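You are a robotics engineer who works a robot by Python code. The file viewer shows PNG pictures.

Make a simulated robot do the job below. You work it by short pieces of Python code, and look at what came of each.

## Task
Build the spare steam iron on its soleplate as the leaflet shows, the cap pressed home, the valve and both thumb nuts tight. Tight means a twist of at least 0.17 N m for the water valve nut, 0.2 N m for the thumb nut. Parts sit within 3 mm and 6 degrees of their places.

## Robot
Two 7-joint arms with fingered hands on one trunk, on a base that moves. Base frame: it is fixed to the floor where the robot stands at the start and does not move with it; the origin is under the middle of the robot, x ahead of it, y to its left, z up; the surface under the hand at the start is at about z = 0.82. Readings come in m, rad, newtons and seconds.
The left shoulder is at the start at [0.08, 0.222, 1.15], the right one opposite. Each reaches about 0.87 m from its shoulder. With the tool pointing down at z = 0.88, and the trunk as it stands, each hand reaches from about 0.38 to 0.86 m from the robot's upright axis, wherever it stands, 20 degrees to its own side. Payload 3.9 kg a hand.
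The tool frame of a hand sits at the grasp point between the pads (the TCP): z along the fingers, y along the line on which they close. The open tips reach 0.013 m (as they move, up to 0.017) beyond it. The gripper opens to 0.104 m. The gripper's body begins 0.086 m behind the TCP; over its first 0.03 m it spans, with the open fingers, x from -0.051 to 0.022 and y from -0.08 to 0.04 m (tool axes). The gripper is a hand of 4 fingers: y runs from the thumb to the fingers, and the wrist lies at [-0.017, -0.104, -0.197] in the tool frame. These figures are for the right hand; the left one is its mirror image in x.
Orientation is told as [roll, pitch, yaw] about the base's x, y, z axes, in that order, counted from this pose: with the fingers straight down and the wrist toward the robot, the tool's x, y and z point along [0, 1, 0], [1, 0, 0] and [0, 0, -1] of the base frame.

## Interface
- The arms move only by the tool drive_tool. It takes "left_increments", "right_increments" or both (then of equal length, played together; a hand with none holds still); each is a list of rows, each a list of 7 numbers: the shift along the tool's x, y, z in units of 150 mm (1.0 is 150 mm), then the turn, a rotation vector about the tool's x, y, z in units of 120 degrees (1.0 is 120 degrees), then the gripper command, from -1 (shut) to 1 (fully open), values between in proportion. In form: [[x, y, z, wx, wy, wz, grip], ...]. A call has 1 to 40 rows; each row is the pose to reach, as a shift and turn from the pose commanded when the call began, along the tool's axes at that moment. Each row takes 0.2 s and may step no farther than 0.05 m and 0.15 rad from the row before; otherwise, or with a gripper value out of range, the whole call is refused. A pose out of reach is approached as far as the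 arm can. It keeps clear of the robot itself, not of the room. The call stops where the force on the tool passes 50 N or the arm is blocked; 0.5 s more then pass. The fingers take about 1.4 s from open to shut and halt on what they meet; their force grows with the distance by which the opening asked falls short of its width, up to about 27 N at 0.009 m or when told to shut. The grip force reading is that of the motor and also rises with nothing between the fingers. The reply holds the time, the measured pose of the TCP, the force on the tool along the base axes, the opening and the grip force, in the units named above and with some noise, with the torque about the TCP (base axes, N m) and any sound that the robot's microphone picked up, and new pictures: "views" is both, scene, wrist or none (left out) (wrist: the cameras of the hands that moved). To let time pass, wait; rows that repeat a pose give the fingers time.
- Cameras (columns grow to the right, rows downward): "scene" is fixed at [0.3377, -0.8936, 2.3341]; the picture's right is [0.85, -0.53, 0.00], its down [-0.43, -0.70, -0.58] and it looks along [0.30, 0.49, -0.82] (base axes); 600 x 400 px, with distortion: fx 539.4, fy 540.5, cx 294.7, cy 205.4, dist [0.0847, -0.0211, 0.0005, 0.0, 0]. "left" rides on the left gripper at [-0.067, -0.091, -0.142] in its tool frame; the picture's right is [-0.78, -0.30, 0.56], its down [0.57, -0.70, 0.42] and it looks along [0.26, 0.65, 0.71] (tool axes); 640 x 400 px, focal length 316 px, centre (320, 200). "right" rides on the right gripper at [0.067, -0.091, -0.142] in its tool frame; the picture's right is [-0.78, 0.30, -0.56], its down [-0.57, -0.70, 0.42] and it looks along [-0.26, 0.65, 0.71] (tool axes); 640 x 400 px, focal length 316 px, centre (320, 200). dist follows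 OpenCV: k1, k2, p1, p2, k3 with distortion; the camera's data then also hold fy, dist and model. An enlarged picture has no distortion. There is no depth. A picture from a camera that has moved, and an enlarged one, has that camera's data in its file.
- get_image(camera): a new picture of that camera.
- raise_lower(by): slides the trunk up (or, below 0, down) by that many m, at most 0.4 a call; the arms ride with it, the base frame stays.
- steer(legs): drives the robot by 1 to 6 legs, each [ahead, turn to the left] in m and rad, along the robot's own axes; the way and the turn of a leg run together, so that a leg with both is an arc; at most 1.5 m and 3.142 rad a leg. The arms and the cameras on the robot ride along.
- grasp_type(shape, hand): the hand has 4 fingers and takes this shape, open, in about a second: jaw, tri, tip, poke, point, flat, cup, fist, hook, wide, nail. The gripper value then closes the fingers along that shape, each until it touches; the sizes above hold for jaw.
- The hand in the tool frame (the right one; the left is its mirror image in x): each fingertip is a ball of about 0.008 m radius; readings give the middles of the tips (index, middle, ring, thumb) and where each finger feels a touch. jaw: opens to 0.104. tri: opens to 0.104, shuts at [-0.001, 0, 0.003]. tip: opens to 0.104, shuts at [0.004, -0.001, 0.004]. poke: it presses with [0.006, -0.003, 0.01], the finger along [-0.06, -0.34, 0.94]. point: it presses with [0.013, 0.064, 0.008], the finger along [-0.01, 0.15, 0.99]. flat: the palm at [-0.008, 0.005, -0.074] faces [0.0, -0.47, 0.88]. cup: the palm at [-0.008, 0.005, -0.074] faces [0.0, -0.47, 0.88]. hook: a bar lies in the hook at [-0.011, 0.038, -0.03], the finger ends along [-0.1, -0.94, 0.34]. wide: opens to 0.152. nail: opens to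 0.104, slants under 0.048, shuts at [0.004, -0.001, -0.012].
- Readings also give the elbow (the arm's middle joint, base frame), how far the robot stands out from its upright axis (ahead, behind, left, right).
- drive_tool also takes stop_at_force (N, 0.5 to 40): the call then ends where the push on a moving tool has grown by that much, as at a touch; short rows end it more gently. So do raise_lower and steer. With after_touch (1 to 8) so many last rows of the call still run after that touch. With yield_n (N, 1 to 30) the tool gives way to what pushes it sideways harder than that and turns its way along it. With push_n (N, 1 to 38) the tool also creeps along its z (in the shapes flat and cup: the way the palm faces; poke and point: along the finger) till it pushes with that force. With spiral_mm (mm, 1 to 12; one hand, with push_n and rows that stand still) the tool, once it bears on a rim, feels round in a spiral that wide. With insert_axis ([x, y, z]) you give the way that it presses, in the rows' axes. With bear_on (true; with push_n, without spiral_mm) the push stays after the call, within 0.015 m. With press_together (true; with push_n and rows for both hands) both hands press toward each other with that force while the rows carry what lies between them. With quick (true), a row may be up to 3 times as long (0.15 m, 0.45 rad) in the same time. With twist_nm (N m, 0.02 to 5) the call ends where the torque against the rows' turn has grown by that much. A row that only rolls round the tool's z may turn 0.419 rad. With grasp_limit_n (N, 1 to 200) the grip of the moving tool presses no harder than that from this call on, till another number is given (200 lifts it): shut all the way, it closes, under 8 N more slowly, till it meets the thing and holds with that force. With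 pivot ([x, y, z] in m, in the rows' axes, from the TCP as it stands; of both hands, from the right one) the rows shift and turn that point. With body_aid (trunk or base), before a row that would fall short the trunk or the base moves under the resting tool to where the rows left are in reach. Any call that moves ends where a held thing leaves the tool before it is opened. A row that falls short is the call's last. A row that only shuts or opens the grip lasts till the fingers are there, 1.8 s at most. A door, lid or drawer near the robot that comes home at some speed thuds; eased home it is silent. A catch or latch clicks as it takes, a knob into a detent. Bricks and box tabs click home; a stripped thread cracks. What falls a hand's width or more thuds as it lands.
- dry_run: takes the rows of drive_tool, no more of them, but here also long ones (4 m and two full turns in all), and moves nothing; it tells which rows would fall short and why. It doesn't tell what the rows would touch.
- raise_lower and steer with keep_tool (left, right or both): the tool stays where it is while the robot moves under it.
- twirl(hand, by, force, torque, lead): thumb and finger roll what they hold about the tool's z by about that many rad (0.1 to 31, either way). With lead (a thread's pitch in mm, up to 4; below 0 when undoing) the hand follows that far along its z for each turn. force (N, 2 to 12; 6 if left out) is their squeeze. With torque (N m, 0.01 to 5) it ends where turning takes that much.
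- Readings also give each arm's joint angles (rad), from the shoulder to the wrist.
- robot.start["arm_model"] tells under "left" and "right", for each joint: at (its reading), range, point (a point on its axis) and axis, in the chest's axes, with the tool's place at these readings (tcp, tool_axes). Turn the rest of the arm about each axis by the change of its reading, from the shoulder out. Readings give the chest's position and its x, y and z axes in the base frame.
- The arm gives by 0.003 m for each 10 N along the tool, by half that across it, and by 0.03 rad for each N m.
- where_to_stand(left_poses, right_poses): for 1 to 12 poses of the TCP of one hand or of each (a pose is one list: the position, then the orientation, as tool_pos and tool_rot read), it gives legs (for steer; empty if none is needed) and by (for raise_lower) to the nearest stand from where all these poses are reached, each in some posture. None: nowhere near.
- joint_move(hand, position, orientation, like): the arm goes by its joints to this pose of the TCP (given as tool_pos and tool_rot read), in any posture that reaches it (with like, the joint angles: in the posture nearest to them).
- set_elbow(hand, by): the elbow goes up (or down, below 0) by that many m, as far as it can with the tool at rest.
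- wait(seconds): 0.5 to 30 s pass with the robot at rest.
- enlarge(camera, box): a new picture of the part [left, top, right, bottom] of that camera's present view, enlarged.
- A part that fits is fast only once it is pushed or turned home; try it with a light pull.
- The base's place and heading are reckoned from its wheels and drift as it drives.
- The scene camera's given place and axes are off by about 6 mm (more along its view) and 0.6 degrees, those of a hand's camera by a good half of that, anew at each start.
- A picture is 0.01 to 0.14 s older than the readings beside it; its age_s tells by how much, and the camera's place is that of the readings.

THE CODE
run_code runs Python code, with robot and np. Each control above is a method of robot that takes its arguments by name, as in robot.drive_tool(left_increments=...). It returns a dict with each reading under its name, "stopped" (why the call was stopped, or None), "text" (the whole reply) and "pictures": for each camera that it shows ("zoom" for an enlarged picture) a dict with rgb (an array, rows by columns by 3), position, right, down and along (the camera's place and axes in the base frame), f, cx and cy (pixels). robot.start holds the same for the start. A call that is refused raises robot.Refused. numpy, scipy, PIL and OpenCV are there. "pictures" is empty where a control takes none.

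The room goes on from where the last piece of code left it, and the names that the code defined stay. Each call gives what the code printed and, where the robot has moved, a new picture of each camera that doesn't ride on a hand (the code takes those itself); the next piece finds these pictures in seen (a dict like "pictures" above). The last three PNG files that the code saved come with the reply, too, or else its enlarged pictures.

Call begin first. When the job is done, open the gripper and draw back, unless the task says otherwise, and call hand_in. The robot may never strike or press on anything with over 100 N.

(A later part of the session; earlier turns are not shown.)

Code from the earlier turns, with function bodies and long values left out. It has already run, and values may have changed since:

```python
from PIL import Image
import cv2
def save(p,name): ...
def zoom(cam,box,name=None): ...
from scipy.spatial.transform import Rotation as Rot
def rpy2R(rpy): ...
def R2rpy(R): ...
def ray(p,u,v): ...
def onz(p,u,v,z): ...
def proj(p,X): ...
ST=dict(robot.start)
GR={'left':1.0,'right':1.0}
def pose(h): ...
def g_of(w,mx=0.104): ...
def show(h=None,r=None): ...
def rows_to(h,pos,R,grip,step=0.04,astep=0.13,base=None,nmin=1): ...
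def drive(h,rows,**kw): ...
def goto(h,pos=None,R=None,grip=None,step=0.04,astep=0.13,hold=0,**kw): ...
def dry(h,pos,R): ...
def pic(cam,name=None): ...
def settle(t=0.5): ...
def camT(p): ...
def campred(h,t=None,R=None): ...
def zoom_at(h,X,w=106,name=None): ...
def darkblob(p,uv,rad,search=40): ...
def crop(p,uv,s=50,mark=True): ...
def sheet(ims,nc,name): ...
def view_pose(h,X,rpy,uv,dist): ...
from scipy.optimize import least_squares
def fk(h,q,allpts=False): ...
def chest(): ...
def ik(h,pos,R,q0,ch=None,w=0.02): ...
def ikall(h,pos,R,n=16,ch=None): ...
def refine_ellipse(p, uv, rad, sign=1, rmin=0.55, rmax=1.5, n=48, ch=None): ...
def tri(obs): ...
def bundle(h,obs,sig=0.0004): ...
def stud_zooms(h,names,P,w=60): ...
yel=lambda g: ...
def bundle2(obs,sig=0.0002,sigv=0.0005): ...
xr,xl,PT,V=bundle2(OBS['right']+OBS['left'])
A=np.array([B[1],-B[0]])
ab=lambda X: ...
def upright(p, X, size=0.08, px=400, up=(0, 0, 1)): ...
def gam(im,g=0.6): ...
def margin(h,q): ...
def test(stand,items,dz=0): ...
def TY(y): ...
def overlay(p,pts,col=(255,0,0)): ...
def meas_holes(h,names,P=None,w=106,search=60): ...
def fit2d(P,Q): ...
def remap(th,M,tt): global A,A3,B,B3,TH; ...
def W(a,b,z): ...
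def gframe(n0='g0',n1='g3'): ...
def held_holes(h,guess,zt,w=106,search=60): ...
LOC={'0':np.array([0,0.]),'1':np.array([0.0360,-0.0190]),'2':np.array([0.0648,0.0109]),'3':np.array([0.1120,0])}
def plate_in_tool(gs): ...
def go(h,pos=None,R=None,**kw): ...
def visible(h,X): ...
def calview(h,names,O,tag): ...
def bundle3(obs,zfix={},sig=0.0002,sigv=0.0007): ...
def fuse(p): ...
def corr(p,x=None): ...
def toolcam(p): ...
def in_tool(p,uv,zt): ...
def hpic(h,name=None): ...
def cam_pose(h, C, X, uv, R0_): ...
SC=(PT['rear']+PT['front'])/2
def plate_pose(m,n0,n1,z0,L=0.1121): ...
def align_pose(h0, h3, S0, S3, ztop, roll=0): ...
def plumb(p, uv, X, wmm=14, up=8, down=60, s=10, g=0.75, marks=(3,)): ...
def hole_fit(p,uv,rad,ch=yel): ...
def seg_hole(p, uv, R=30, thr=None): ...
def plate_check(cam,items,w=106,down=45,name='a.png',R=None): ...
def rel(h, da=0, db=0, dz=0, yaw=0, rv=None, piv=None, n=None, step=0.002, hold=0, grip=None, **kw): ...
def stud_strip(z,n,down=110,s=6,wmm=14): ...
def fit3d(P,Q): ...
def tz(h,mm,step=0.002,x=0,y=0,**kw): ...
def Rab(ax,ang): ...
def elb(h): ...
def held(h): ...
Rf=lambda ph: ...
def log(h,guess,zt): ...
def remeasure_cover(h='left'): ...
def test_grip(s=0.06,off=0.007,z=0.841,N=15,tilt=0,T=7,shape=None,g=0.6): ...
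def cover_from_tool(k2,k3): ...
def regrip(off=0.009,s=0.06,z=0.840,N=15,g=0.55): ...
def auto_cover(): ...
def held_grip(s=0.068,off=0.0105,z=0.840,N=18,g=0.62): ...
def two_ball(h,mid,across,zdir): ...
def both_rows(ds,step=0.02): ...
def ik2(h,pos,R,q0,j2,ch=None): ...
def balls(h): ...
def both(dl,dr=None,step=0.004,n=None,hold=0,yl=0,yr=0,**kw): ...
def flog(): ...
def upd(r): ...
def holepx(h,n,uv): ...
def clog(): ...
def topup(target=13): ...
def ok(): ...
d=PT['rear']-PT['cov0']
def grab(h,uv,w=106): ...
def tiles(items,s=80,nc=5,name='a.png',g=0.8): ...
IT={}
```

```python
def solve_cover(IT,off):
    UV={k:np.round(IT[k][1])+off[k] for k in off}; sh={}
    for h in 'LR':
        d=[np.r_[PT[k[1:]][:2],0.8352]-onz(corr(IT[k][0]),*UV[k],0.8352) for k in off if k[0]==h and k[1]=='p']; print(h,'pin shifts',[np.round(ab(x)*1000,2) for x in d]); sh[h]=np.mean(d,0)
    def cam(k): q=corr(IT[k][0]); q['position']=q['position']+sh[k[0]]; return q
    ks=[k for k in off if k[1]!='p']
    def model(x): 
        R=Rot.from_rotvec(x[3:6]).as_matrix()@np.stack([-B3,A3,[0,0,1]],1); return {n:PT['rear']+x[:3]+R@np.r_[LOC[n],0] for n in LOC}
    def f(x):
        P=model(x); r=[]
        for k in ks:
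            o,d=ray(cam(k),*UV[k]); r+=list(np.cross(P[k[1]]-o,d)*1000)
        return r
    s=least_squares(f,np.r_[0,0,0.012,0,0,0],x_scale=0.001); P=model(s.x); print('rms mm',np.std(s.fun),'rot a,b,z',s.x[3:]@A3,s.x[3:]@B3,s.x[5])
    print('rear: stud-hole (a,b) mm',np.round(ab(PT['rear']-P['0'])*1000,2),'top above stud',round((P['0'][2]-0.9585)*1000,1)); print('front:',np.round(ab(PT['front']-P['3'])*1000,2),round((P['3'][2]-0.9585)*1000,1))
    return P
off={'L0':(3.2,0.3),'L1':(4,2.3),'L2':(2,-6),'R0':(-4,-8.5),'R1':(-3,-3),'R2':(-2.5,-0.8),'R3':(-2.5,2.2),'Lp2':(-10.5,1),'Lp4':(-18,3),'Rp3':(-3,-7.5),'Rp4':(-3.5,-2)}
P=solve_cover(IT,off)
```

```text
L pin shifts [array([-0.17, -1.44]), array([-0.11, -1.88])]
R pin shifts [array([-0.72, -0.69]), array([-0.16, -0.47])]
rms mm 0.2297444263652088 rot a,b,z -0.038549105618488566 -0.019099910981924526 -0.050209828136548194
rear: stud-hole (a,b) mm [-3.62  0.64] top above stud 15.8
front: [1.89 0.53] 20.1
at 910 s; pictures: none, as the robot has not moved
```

```python
both((-5.15,0.6,-6.6),(3.17,0.6,-13.1),yl=0.05,yr=0.05,step=0.002); topup()
def take_cover(px):
    IT={k:grab('left' if k[0]=='L' else 'right',uv) for k,uv in px.items()}
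    for h,ns in [('left',['p2','p4']),('right',['p3','p4'])]:
        for n in ns:
            X=np.r_[PT[n][:2],0.8352]; z=zoom_at(h,X); IT[h[0].upper()+n]=(z,proj(corr(z),X))
    return IT
PX={'L0':(383,250),'L2':(508,196),'R0':(47,171),'R2':(195,195),'R3':(277,239)}
IT=take_cover(PX); print(list(IT)); tiles(IT.values(),nc=5)
```

```text
912.0 | l F(a,b,z) [-0.1 13.4 -0.6] w 0.0364 gf 0.0 touch [[-14, 26, 10], [-2, -27, 7]] | r F(a,b,z) [  0.1 -13.3  -0.7] w 0.0358 gf 11.0 touch [[11, 21, 4], [4, -21, 4]]
['L0', 'L2', 'R0', 'R2', 'R3', 'Lp2', 'Lp4', 'Rp3', 'Rp4']
at 912 s; pictures: scene, a.png
```

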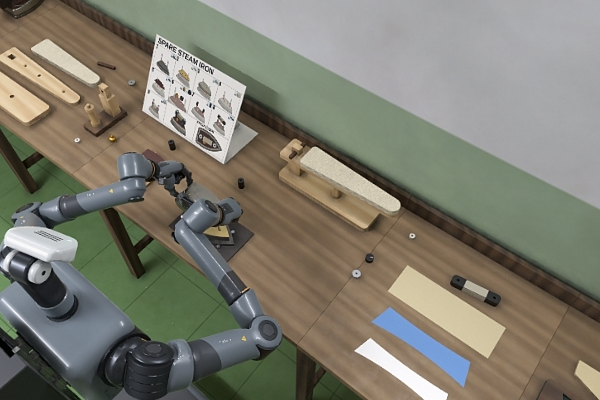

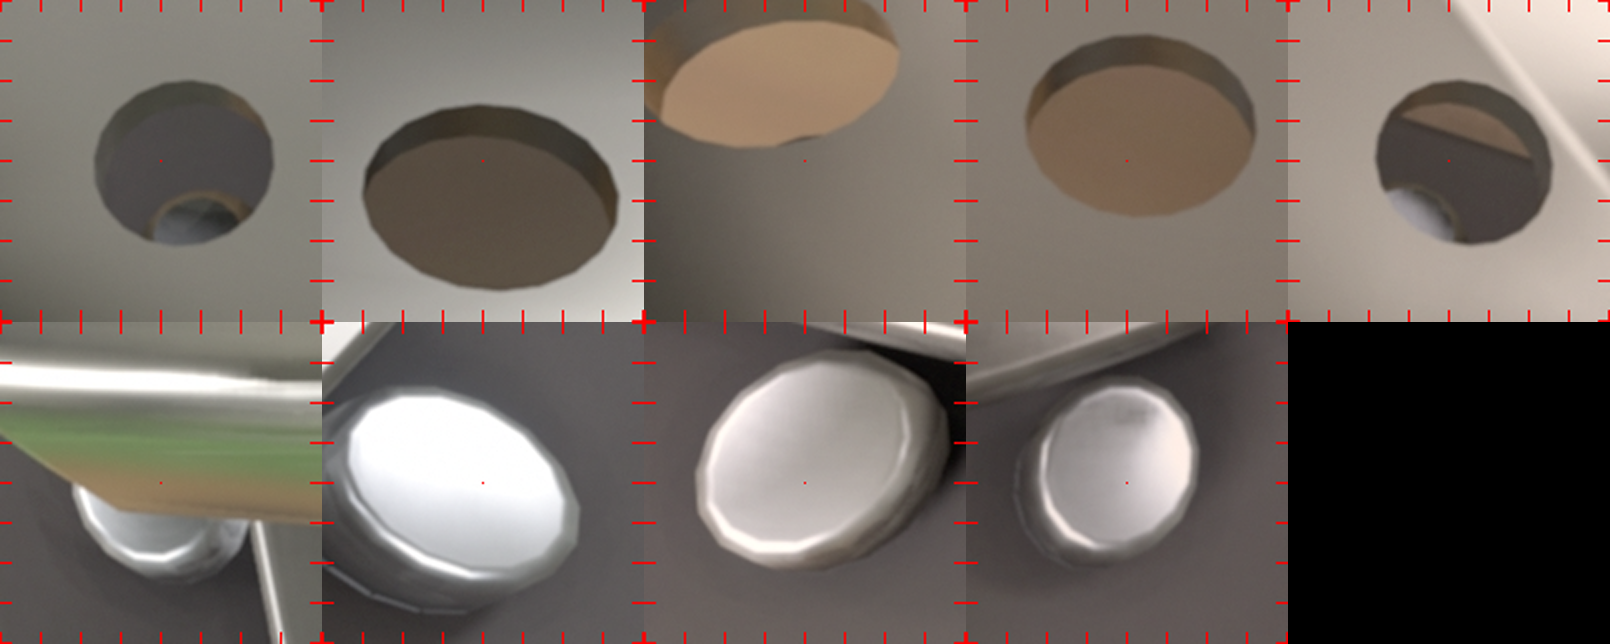

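```python
off={'L0':(11.5,1),'L2':(4,18),'R0':(-17.5,-48.5),'R2':(7,-18),'R3':(7.5,0.5),'Lp2':(-6,-1),'Lp4':(-13,1),'Rp3':(-1,-15.5),'Rp4':(-4.5,-8.5)}
P=solve_cover(IT,off)
for k,so,n in [('L0',(17.5,39),'0'),('R3',(-18,35.5),'3')]:
    q=corr(IT[k][0]); u=np.round(IT[k][1]); print(k,'direct stud-hole',np.round(ab(onz(q,*(u+so),0.9585)-onz(q,*(u+off[k]),P[n][2]))*1000,2))
```

```text
L pin shifts [array([-0.22, -0.84]), array([-0.07, -1.24])]
R pin shifts [array([-1.41, -0.91]), array([-0.83, -0.82])]
rms mm 0.1359666253195402 rot a,b,z 0.003521484189481984 -0.06035689468218318 -0.004948028917249046
rear: stud-hole (a,b) mm [-0.44  0.75] top above stud 6.8
front: [-0.05  0.85] 6.4
L0 direct stud-hole [-0.42  0.8 ]
R3 direct stud-hole [-0.69  0.64]
at 912 s; pictures: none, as the robot has not moved
```

```python
both((-0.45,0.75,-1)); r=both((0,0,-15),step=0.001,stop_at_force=3); topup()
hpic('left','a.png'); hpic('right','b.png')
```

```text
917.1 | l F(a,b,z) [ 0.7 13.2 -0.7] w 0.0365 gf 0.3 touch [[-14, 26, 11], [-2, -27, 7]] | r F(a,b,z) [ -0.1 -13.    0.2] w 0.0358 gf 11.3 touch [[11, 20, 4], [4, -21, 4]]
at 917 s; pictures: scene, a.png, b.png
```

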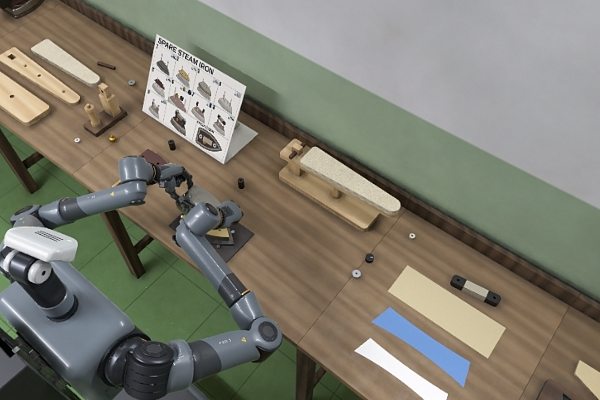

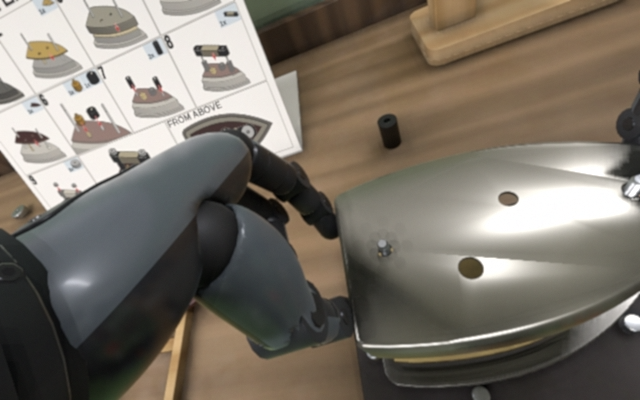

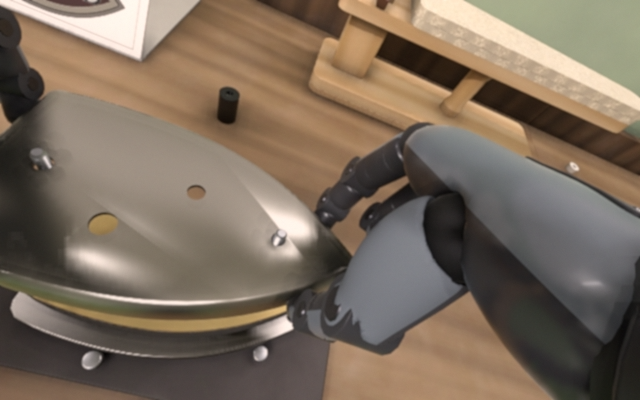

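```python
def both2(d,rv,n,**kw):
    v=(d[0]*A3+d[1]*B3+np.array([0,0,d[2]]))/1000; rows={}
    for h in ['left','right']:
        R=pose(h)[1]; rows[h]=[[float(x) for x in list(R.T@v*i/n/0.15)+list(R.T@rv*i/n/np.radians(120))+[GR[h]]] for i in range(1,n+1)]
    r=upd(robot.drive_tool(left_increments=rows['left'],right_increments=rows['right'],**kw))
    if r['stopped']: print('STOPPED:',r['stopped'][:130])
    return r
r=both2((-0.5,0,-20),0.05*B3,8,stop_at_force=4); flog()
if not r['stopped']: r=both((0,0,-28),step=0.003,stop_at_force=3); topup()
if not r['stopped']: r=both((0,0,-42),step=0.0015,stop_at_force=3); settle(); flog()
show(); hpic('left','a.png'); hpic('right','b.png')
```

```text
919.2 | l F(a,b,z) [ 0.7 11.1 -1.5] w 0.0366 gf 0.0 touch [[-13, 26, 11], [-1, -27, 7]] | r F(a,b,z) [ -0.9 -11.   -1.6] w 0.0358 gf 10.5 touch [[10, 20, 4], [4, -21, 4]]
922.3 | l F(a,b,z) [ 1.1 12.5 -0.9] w 0.0366 gf 1.1 touch [[-14, 25, 12], [-2, -28, 8]] | r F(a,b,z) [ -0.4 -12.5  -0.7] w 0.0344 gf 6.9 touch [[11, 21, 5], [4, -21, 4]]
STOPPED: stopped in row 26 (right hand): the force on the tool changed by as much as was asked; the commanded pose now lies on the row's li
928.6 | l F(a,b,z) [ 0.1  3.9 -0.5] w 0.0370 gf 0.5 touch [[-16, 25, 7], [-3, -29, 6]] | r F(a,b,z) [-0.2 -4.3  0.8] w 0.0353 gf 9.6 touch [[11, 19, 5], [4, -21, 2]]
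left t 928.6 pos [0.5884 0.1531 0.8605] rot [-0.246  0.069  0.582] F [-1.5, 3.4, -0.5] T [0.0, 0.01, -0.1] w 0.037 gf 0.5 | stopped: None
right t 928.6 pos [ 0.6487 -0.0142  0.8544] rot [0.243 0.092 0.189] F [1.7, -4.4, 0.6] T [0.02, -0.07, 0.06] w 0.0353 gf 9.6 | stopped: None
at 929 s; pictures: scene, a.png, b.png
```

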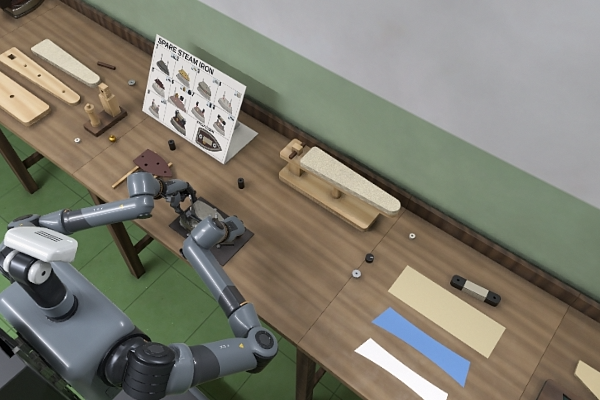

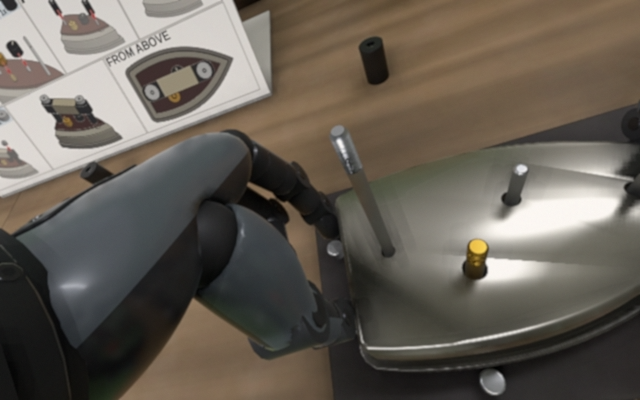

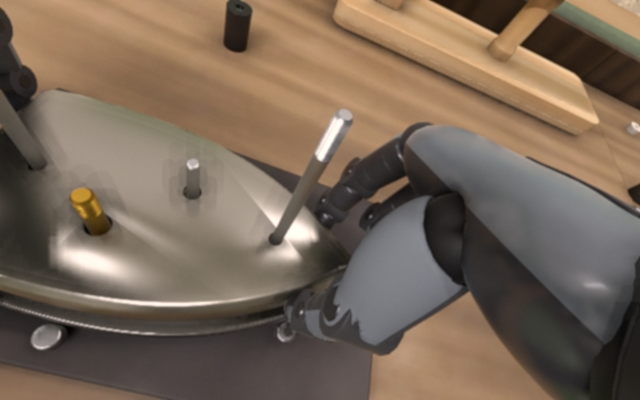

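```python
both((0,12,1),(0,-14,1),step=0.003); both((0,10,60),(0,-20,60),step=0.012); both((0,40,100),(0,-120,100),step=0.025)
go('right',W(0.60,-0.55,1.05),TY(0.5))
tL,RL=cam_pose('left',W(0.52,0.22,1.13),SC,(450,170),rpy2R(TY(-1.2))); go('left',tL,RL); settle(1)
z=zoom_at('left',SC-[0,0,0.06],w=220,name='b.png')
def strips(h,names=('rear','front','valve','shaft'),downs=(110,110,50,50),name='a.png'):
    ims=[]
    for n,dn_ in zip(names,downs):
        z=zoom_at(h,PT[n]-[0,0,dn_/2000],w=170 if dn_>80 else 106); ims.append(stud_strip(z,n,dn_,s=8,wmm=18))
    sheet(ims,len(ims),name)
strips('left')
```

```text
STOPPED: stopped in row 5 (right hand): the held thing left the tool; the commanded pose is now the measured one
at 939 s; pictures: scene, b.png, a.png
```

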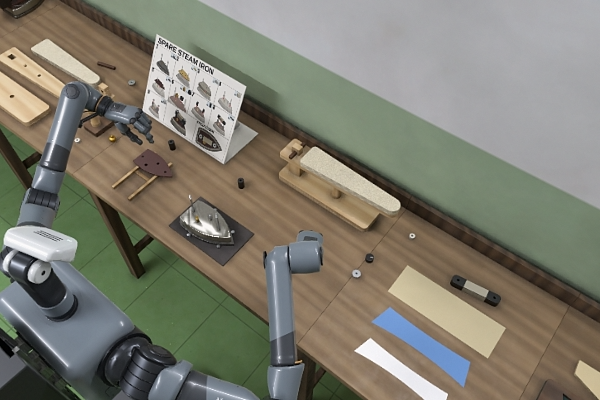

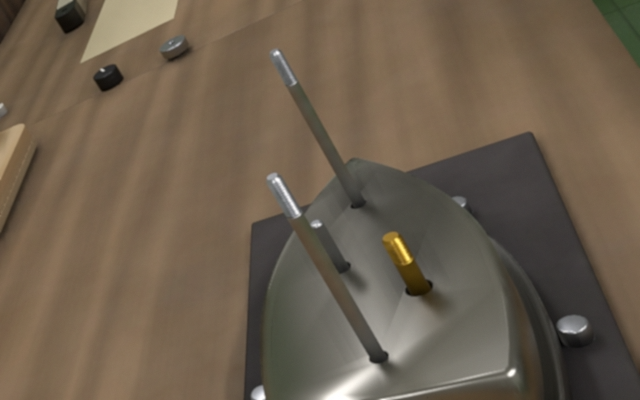

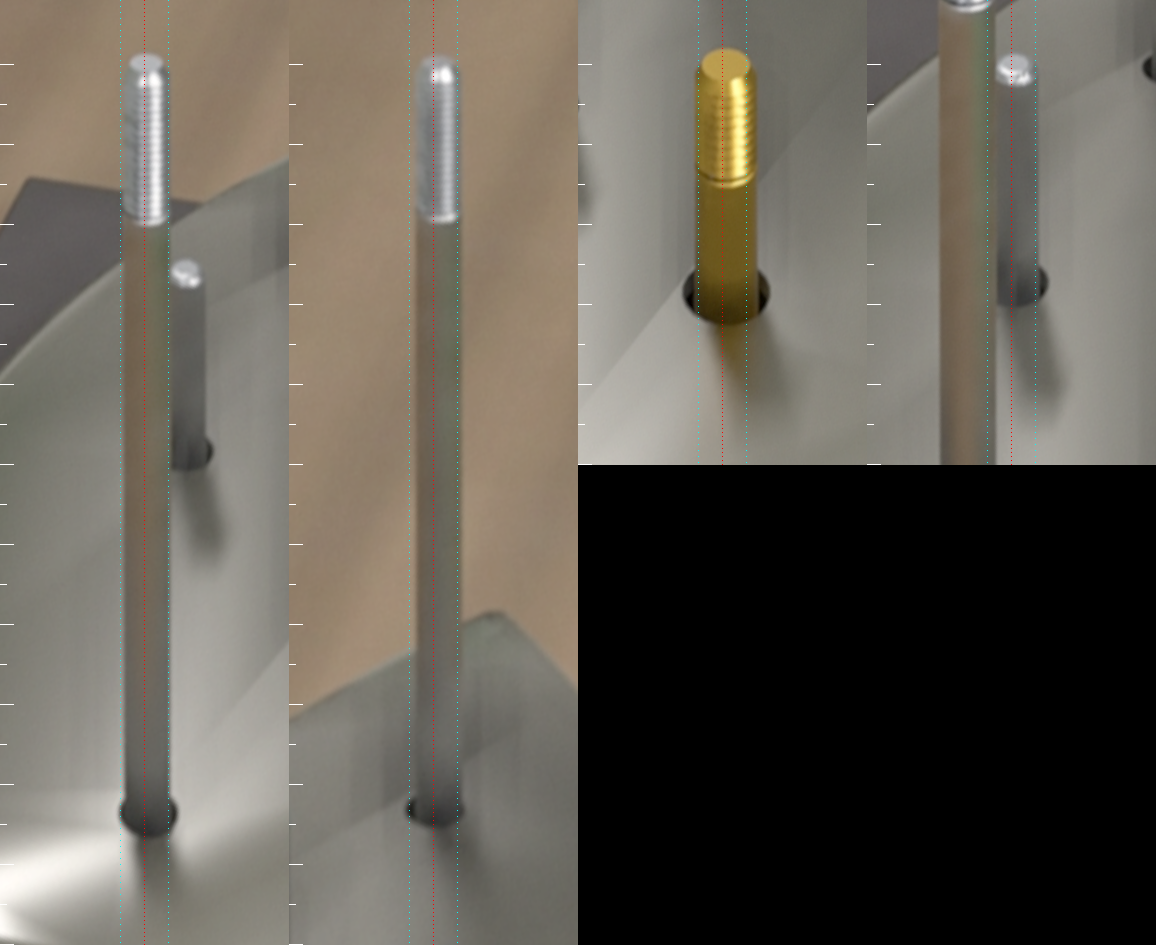

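```python
PT['spL']=W(0.585,0.485,0.828); PT['valveN']=W(0.668,0.39,0.835); PT['nutL']=W(0.917,0.565,0.83); PT['postR']=W(0.797,-0.125,0.858)
go('left',W(0.55,0.30,1.08),TY(0.2))
t,R=view_pose('left',W(0.62,0.44,0.83),TY(0.7),(450,260),0.36); print(ab(t),t[2]); go('left',t,R); settle(1)
pA=hpic('left'); Image.fromarray(overlay(pA,[PT['spL'],PT['valveN'],PT['nutL'],PT['postL']])).save('a.png')
zs1=zoom_at('left',PT['spL'],name='b.png'); zv1=zoom_at('left',PT['valveN'],name='c.png')
```

```text
[0.5591 0.4532] 1.0235956846022312
at 945 s; pictures: scene, a.png, b.png, c.png
```

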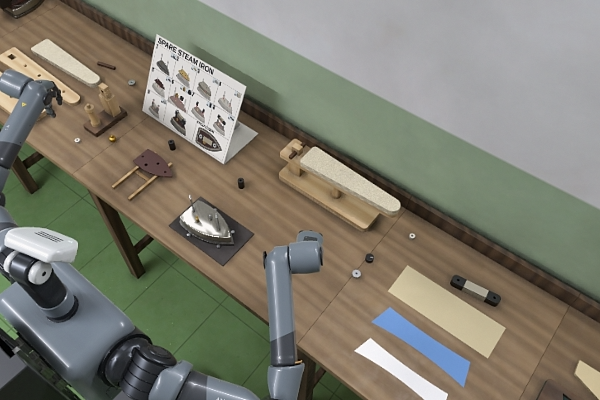

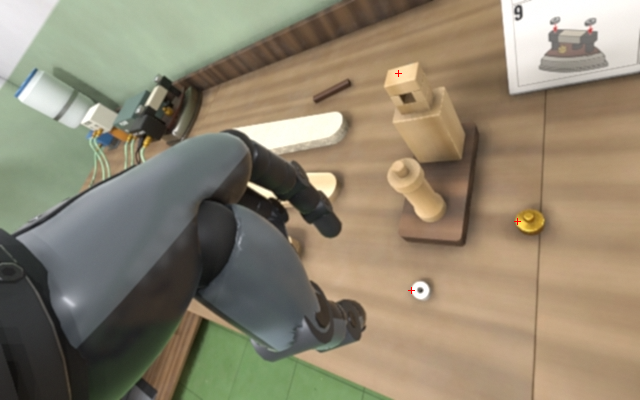

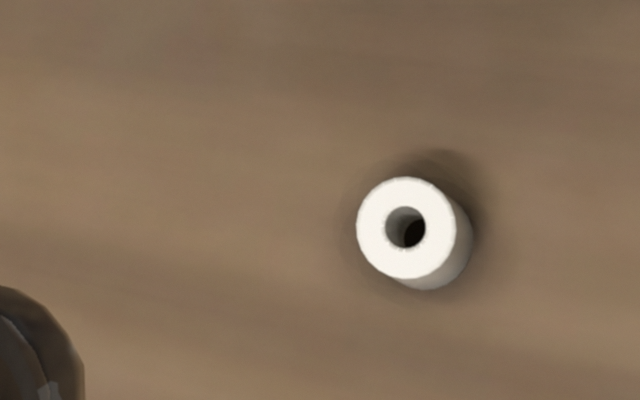

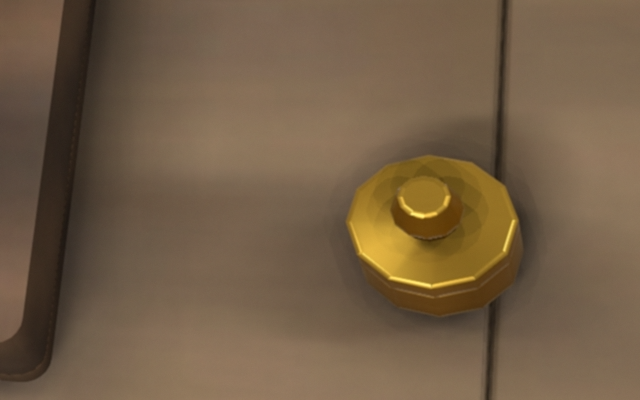

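```python
t,R=view_pose('left',W(0.62,0.44,0.83),TY(0.0),(420,130),0.36); print(ab(t),t[2]); go('left',t+[0,0,0.02],R); settle(1)
PT['spL']=onz(corr(zs1),405,228,0.831); PT['valveN']=onz(corr(zv1),424,197,0.85)
zs2=zoom_at('left',PT['spL']); zv2=zoom_at('left',PT['valveN']-[0,0,0.012])
def cyl(X,r,zs,n=24): return [np.r_[X[0]+r*np.cos(a),X[1]+r*np.sin(a),z] for z in zs for a in np.linspace(0,2*np.pi,n,endpoint=False)]
def side(z,X,size=0.025,px=500,g=0.8):
    u=upright(z,X,size,px); im=gam(u['rgb'],g).copy()
    for k in range(-30,31,5):
        v=proj(u,X+[0,0,k/1000])[1]
        if 0<=v<px: im[int(v),:(16 if k==0 else 8)]=[255,0,0]
        uu=px/2+k/1000/size*px/2
        if 0<=uu<px: im[-(16 if k==0 else 8):,int(uu)]=[255,0,0]
    cv2.drawMarker(im,(px//2,px//2),(255,0,0),cv2.MARKER_CROSS,9,1); return im
sheet([side(zs2,PT['spL']),side(zv2,PT['valveN']-[0,0,0.012])],2,'a.png'); save(zs2,'b.png'); save(zv2,'c.png')
```

```text
[0.4723 0.5433] 0.9551251144496397
OFF by 0.004430997582640956 0.0039703501145043245 rn about the tool's z of: [0.0, 0.0]
trunk travel left (down, up): [-0.607, 0.333]
robot x, y, heading: [0.1408, -0.23, 0.314]
stands out: [0.613, 0.241, 0.881, 0.561]
chest position: [0.1396, -0.2285, 1.1593]
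chest axes: [[0.9503, 0.3114, 0.0006], [-0.3114, 0.9503, 0.0001], [-0.0005, -0.0003, 1.0]]
at 948 s; pictures: scene, a.png, b.png, c.png
```

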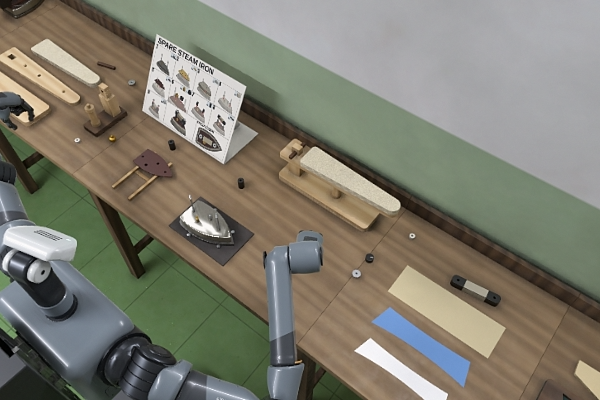

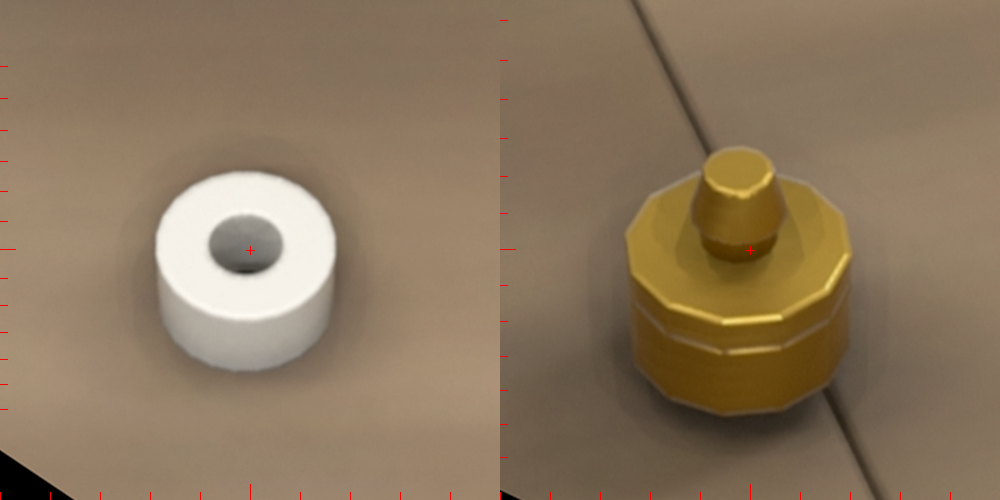

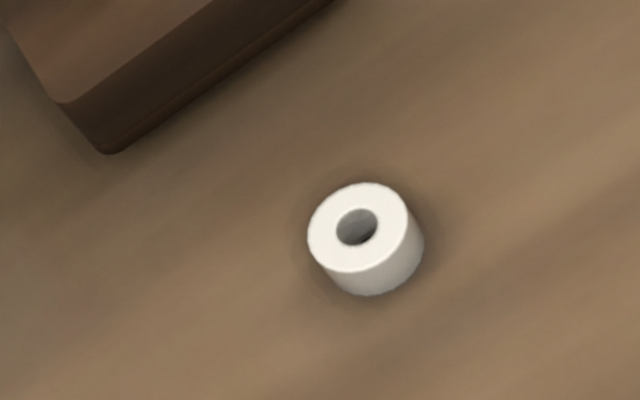

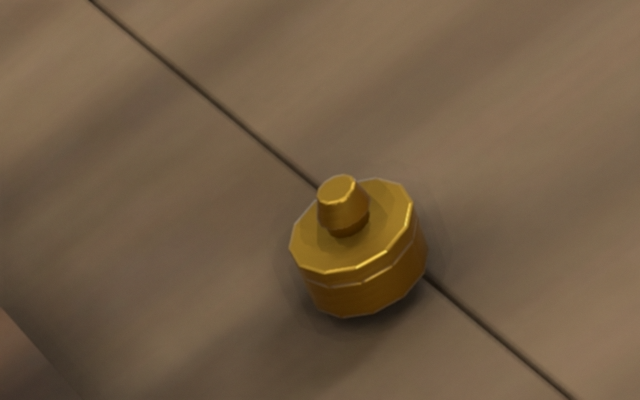

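```python
X,e=tri([(corr(zs1),(405,228)),(corr(zs2),(357,227))]); print(X,e); PT['spL']=np.r_[X[:2],0.8305]
X,e=tri([(corr(zv1),(424,197)),(corr(zv2),(337,189))]); print(X,e); PT['valveN']=X
upd(robot.grasp_type(shape='nail',hand='left')); GR['left']=1.0
def mid(h): return (np.array(ST[h+'_fingertips'][0])+np.array(ST[h+'_fingertips'][3]))/2
go('left',W(0.55,0.46,0.96),TY(0.8),grip=g_of(0.030)); settle(); print(ST['left_fingertips'],mid('left'))
Rs=rpy2R(TY(0.8)); m_=mid('left')*[1,1,0]
tp=np.r_[(PT['spL']-Rs@m_)[:2],0.845]; go('left',tp+[0,0,0.04],Rs,step=0.02); go('left',tp,Rs,step=0.01); settle(1); show('left')
def ring_fit(h,X,r,w=106,sign=-1,ch=None,rmin=0.75,rmax=1.3):
    z=zoom_at(h,X,w=w); q=corr(z); rad=r*z['f']/((X-q['position'])@q['along']); return z,q,rad
z,q,rad=ring_fit('left',PT['spL'],0.009); Image.fromarray(overlay(z,cyl(PT['spL'],0.009,[0.8305,0.8205]))).save('a.png'); hpic('left','b.png')
```

```text
[0.3846 0.649  0.8313] [0.0003 0.0003]
[0.4949 0.5885 0.8476] [0.0002 0.0002]
[[-0.0091, 0.0219, -0.0115], [0.0109, -0.0027, -0.0455], [0.0294, -0.0069, -0.0544], [-0.0018, -0.0228, -0.0128]] [-0.0054 -0.0005 -0.0122]
left t 954.9 pos [0.38   0.6521 0.8461] rot [-0.005 -0.003  1.155] F [0.2, 0.0, -0.2] T [-0.01, 0.02, -0.02] w 0.0296 gf 0.2 | stopped: None
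at 955 s; pictures: scene, a.png, b.png
```

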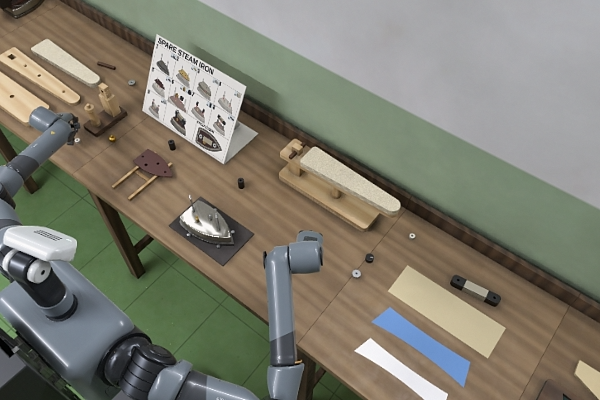

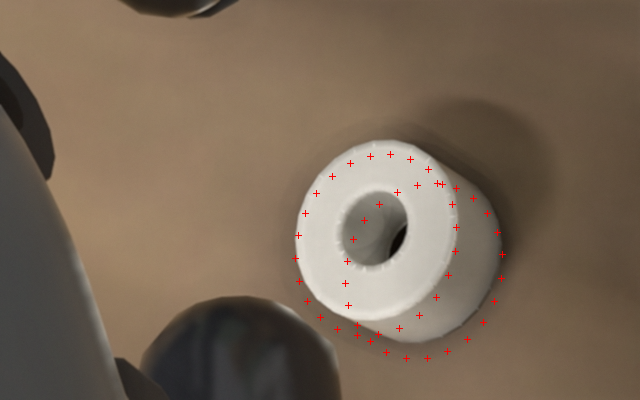

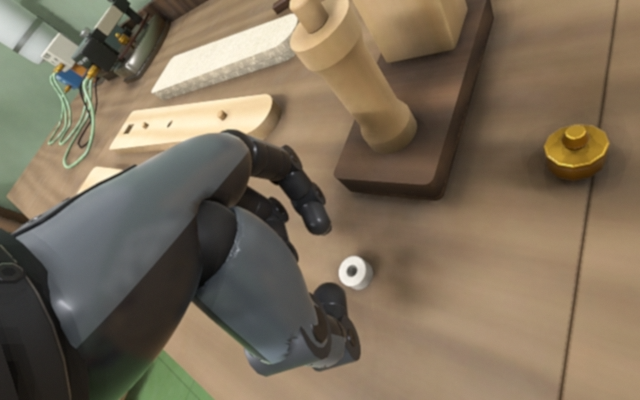

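```python
def draw_balls(z,h,idx=(0,3),r=0.008):
    q=toolcam(z); im=gam(z['rgb'],0.6).copy()
    for i in idx:
        c=np.array(ST[h+'_fingertips'][i]); d=c-q['position']; D=np.linalg.norm(d); d/=D; u=np.cross(d,[0,0,1]); u/=np.linalg.norm(u); v=np.cross(d,u)
        P=np.array([c+r*(u*np.cos(a)+v*np.sin(a)) for a in np.linspace(0,2*np.pi,40)]); cv2.polylines(im,[np.round(proj(q,P)).astype(np.int32)],False,(255,0,0),1)
    return im
k=in_tool(z,(376,230),pose('left')[0][2]-0.8305); print(k,mid('left'))
t,R=pose('left'); zb=zoom_at('left',t+R@mid('left'),w=190); Image.fromarray(draw_balls(zb,'left')).save('a.png')
d=k-mid('left'); tz('left',0,x=d[0]*1000,y=d[1]*1000)
r=rel('left',0,0,-20,step=0.004,stop_at_force=3); r=rel('left',0,0,-14,step=0.001,stop_at_force=2.5); show('left'); print(ST.get('left_touch'))
t,R=pose('left'); zb=zoom_at('left',t+R@mid('left'),w=190); Image.fromarray(draw_balls(zb,'left')).save('b.png')
```

```text
[-0.0067  0.0003  0.0156] [-0.0054 -0.0005 -0.0122]
STOPPED: stopped in row 14 (left hand): the force on the tool changed by as much as was asked; the commanded pose now lies on the
left t 960.1 pos [0.3807 0.6531 0.8159] rot [-0.008 -0.002  1.155] F [-0.5, 0.9, 1.4] T [0.04, -0.01, -0.02] w 0.0308 gf 0.1 | stopped: stopped in row 14 (left hand): the force on the tool changed by as much as was asked; the commanded pose now lies on the row's line, as far along as the tool got
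[[-0.0121, 0.0188, -0.0034], None, None, None]
at 960 s; pictures: scene, a.png, b.png
```

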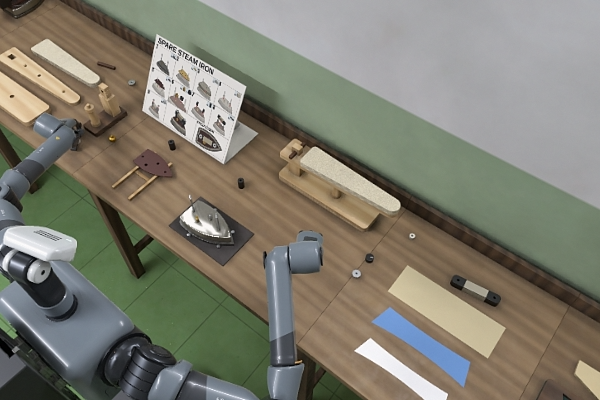

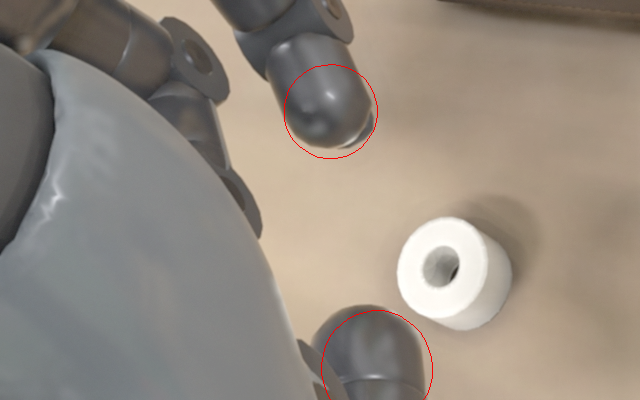

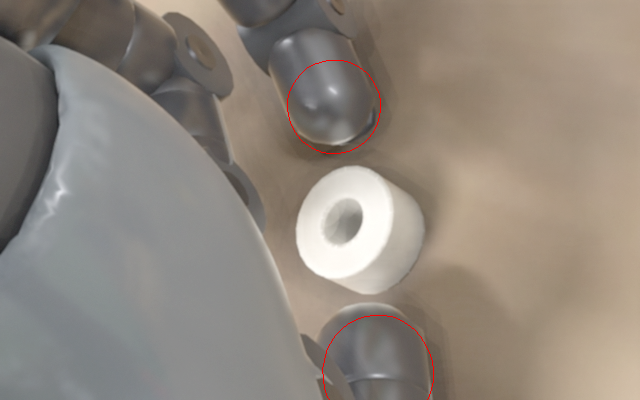

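```python
r=drive('left',[[0,0,0,0,0,0,-1]]*3,grasp_limit_n=6,push_n=3); show('left'); print(ST.get('left_touch'),ST['left_fingertips'])
rel('left',0,0,24,step=0.008); settle(1); show('left'); print(ST.get('left_touch'),ST['left_fingertips'])
t,R=pose('left'); zb=zoom_at('left',t+R@mid('left'),w=106,name='a.png'); settle(3); zb2=zoom_at('left',t+R@mid('left'),w=106,name='b.png'); print(ST.get('left_touch'))
```

```text
left t 962.2 pos [0.3809 0.6531 0.8154] rot [-0.008 -0.004  1.155] F [-0.2, -0.7, 3.5] T [-0.06, -0.02, 0.03] w 0.0126 gf 6.0 | stopped: None
[[-0.0071, 0.0073, -0.0097], None, None, [-0.0023, -0.0115, -0.0118]] [[-0.0076, 0.0106, -0.0116], [0.0116, -0.0038, -0.0538], [0.0296, -0.0062, -0.0617], [-0.0001, -0.017, -0.0136]]
left t 964.3 pos [0.3802 0.6528 0.8365] rot [-0.004  0.     1.156] F [-0.1, 0.1, -0.1] T [0.0, -0.01, 0.0] w 0.0123 gf 5.7 | stopped: None
[[-0.0062, 0.0058, -0.0114], None, None, [-0.0005, -0.0103, -0.0134]] [[-0.0076, 0.0106, -0.0116], [0.0102, -0.0019, -0.0572], [0.0304, -0.0054, -0.0646], [-0.0001, -0.017, -0.0136]]
[[-0.0057, 0.0063, -0.0106], None, None, [-0.0011, -0.01, -0.0133]]
at 967 s; pictures: scene, a.png, b.png
```

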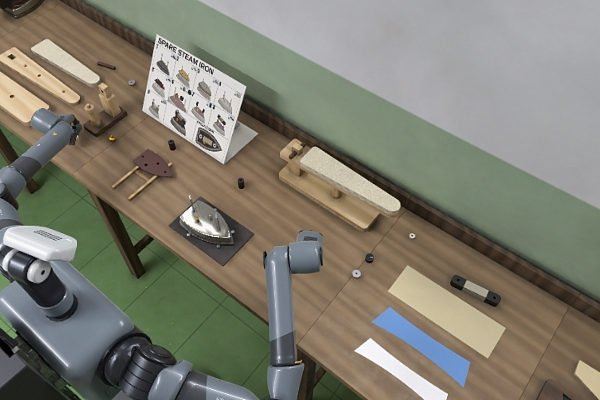

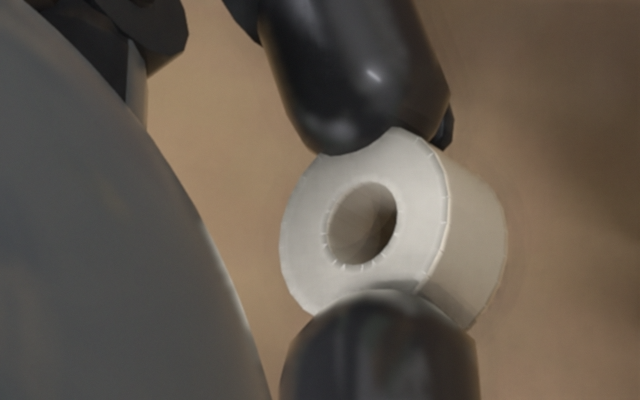

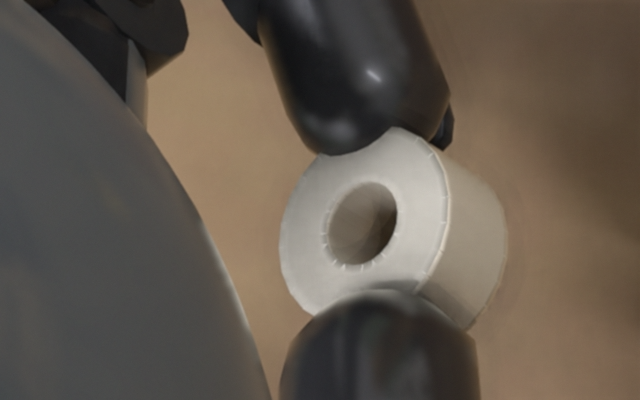

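```python
kz=-0.0135; ks=in_tool(zb2,(363,224),kz); print(ks)
def obs_pose(h,C,X,yaw):
    return cam_pose(h,C,X,(190,170) if h=='right' else (450,170),rpy2R(TY(yaw)))
tR,RR=obs_pose('right',W(0.49,-0.50,1.06),PT['rear'],1.4); print(ab(tR),tR[2]); go('right',tR,RR); print(ST['right_joint angles'])
Rs=rpy2R(TY(-0.5)); tp=PT['rear']+[0,0,0.010+0.008]-Rs@ks
t,R=pose('left'); go('left',np.r_[t[:2]-0.02*A,1.0],R,step=0.025); go('left',tp+[0,0,0.04],Rs,step=0.03); go('left',tp,Rs,step=0.012); settle(1); print(held('left'))
def two_strips(h,obs,k,down=40,up=8,wmm=16,s=12,marks=(3,9),name='a.png',g=0.75):
    t,R=pose(h); X=t+R@k; ims=[]; dirs=[]
    for cam in [obs,h]:
        z=zoom_at(cam,X-[0,0,down/2500],w=106 if cam==obs else 130); q=corr(z); uv=proj(q,X) if cam==obs else proj(toolcam(z),k)
        a,raw,r=plumb(z,uv,X,wmm=wmm,up=up,down=down,s=s,marks=marks,g=g); ims.append(a); dirs.append(ab(r))
    sheet(ims,2,name); print('dirs',dirs); return np.array(dirs)
D=two_strips('left','right',ks)
```

```text
[-0.0036 -0.0004 -0.0135]
[ 0.6129 -0.3723] 1.021659350928371
[0.361, 0.731, -0.11, 2.011, 1.763, -0.977, -0.747]
OFF by 0.004490509155600938 0.005847674195914828 about the tool's z of: [3.491, -2.269]
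trunk travel left (down, up): [-0.61, 0.33]
robot x, y, heading: [0.1408, -0.23, 0.314]
stands out: [0.603, 0.241, 0.553, 0.484]
chest position: [0.1412, -0.2283, 1.1606]
chest axes: [[0.9503, 0.3113, -0.0001], [-0.3113, 0.9503, 0.0001], [0.0001, -0.0001, 1.0]]
True
dirs [array([ 0.9616, -0.2745]), array([ 0.1202, -0.9927])]
at 978 s; pictures: scene, a.png
```

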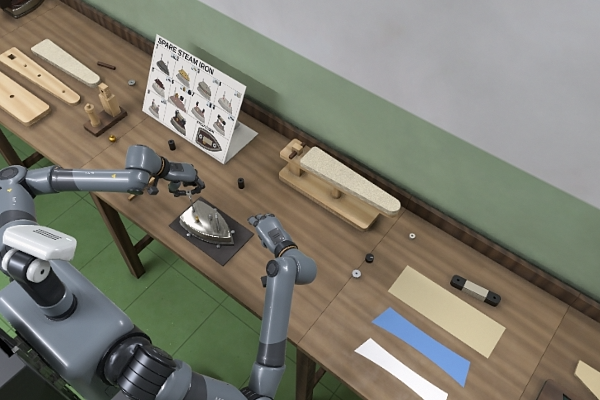

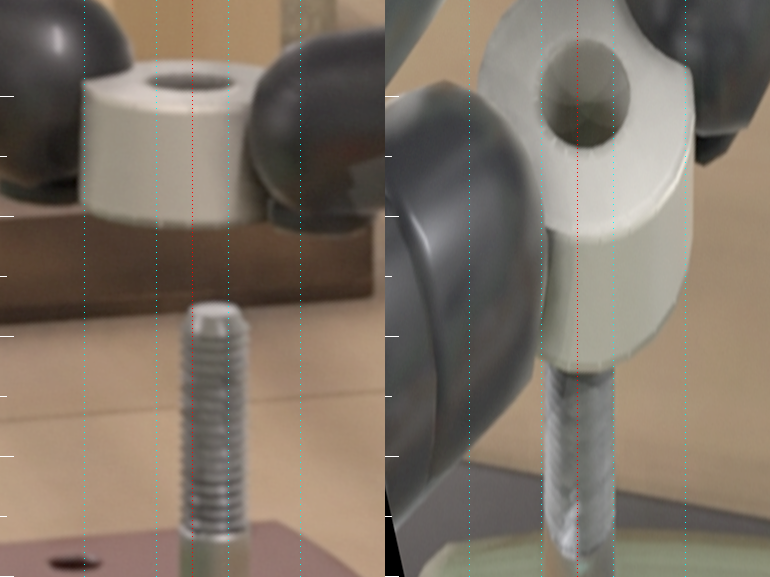

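```python
def fix(h,D,o1,o2,dz=0,**kw):
    d=np.linalg.solve(D,[o1,o2]); print('shift',d); return rel(h,d[0],d[1],dz,**kw)
fix('left',D,2.2,-0.35,-6); settle(1); D=two_strips('left','right',ks)
```

```text
shift [2.4741 0.6521]
dirs [array([ 0.9603, -0.2791]), array([ 0.1191, -0.9929])]
at 980 s; pictures: scene, a.png
```

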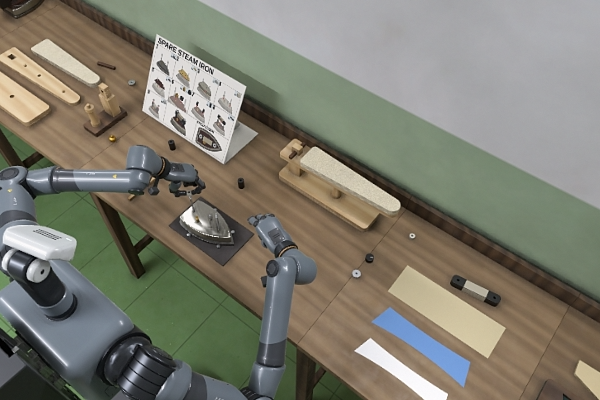

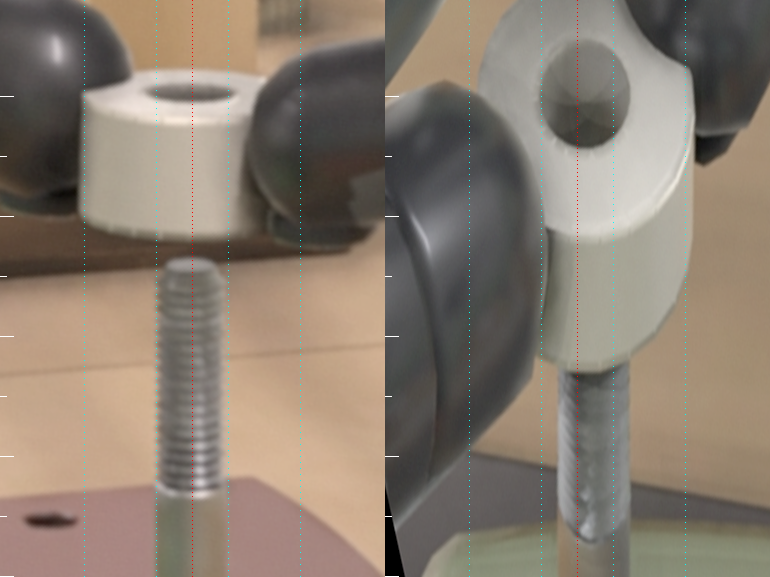

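```python
fix('left',D,0.1,0.7,-1); r=rel('left',0,0,-18,step=0.001,stop_at_force=2); show('left')
t,R=pose('left'); zoom_at('right',t+R@ks,w=106,name='a.png')
if not r['stopped']:
    r=rel('left',0,0,-52,step=0.003,stop_at_force=2.5); show('left')
    if not r['stopped']: r=rel('left',0,0,-24,step=0.0015,stop_at_force=2.5); show('left')
t,R=pose('left'); zoom_at('right',t+R@ks+[0,0,0.03],w=200,name='b.png')
```

```text
shift [-0.1044 -0.7175]
left t 984.3 pos [0.6014 0.1236 0.9395] rot [-0.001 -0.001 -0.147] F [-0.8, 0.1, 0.2] T [0.01, -0.01, -0.02] w 0.0117 gf 5.8 | stopped: None
left t 988.2 pos [0.6019 0.123  0.8864] rot [-0.001 -0.001 -0.147] F [-0.5, -0.4, -0.9] T [0.0, 0.02, 0.01] w 0.0111 gf 5.8 | stopped: None
STOPPED: stopped in row 9 (left hand): the force on the tool changed by as much as was asked; the commanded pose now lies on the 
left t 990.5 pos [0.6016 0.1238 0.8754] rot [-0.001 -0.001 -0.147] F [2.3, -1.7, 0.3] T [0.01, 0.01, 0.0] w 0.0116 gf 5.7 | stopped: stopped in row 9 (left hand): the force on the tool changed by as much as was asked; the commanded pose now lies on the row's line, as far along as the tool got
at 991 s; pictures: scene, a.png, b.png
```

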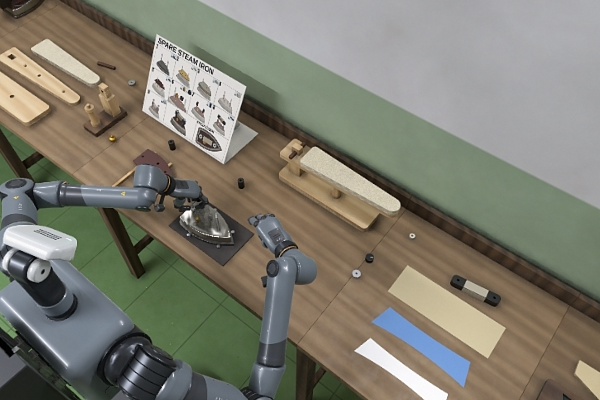

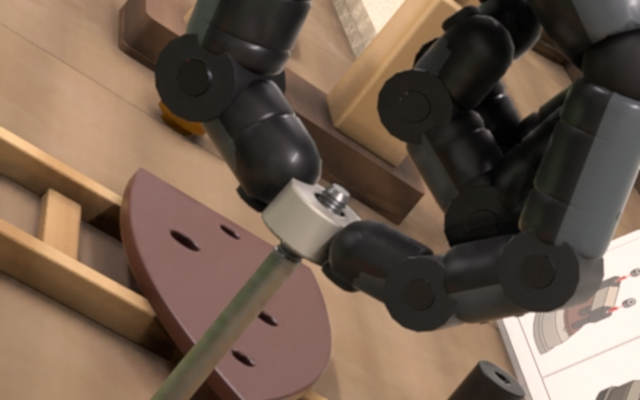

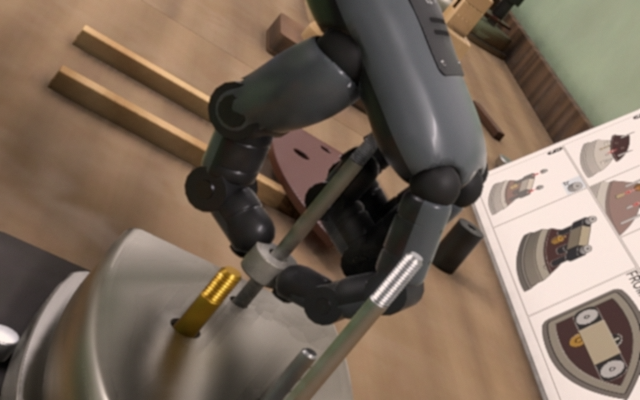

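```python
rel('left',0,0,3); drive('left',[[0,0,0,0,0,0,g_of(0.032)]]); show('left')
rel('left',0,0,30,step=0.005,stop_at_force=5); rel('left',0,0,90,step=0.015); settle()
zoom_at('right',PT['rear']-[0,0,0.06],w=200,name='a.png')
t,R=view_pose('left',PT['s1'],TY(-0.2),(450,250),0.32); go('left',W(0.60,0.05,1.03),TY(-0.2)); go('left',t,R); settle(1)
zk=zoom_at('left',(PT['s1']+PT['s2'])/2,w=300); Image.fromarray(overlay(zk,[PT[n] for n in ['s0','s1','s2','sa','sb']])).save('b.png'); hpic('left','c.png')
```

```text
left t 992.7 pos [0.6016 0.1249 0.8783] rot [-0.001 -0.001 -0.147] F [-0.5, 0.1, 0.0] T [0.03, 0.01, 0.01] w 0.0326 gf 0.0 | stopped: None
OFF by 0.004496293051659066 0.0031578414256191447 n about the tool's z of: [1.222, -3.142]
trunk travel left (down, up): [-0.613, 0.327]
robot x, y, heading: [0.1408, -0.23, 0.316]
stands out: [0.624, 0.241, 0.608, 0.484]
chest position: [0.1408, -0.2275, 1.1613]
chest axes: [[0.9502, 0.3116, 0.0001], [-0.3116, 0.9502, 0.0004], [0.0, -0.0004, 1.0]]
at 1001 s; pictures: scene, a.png, b.png, c.png
```

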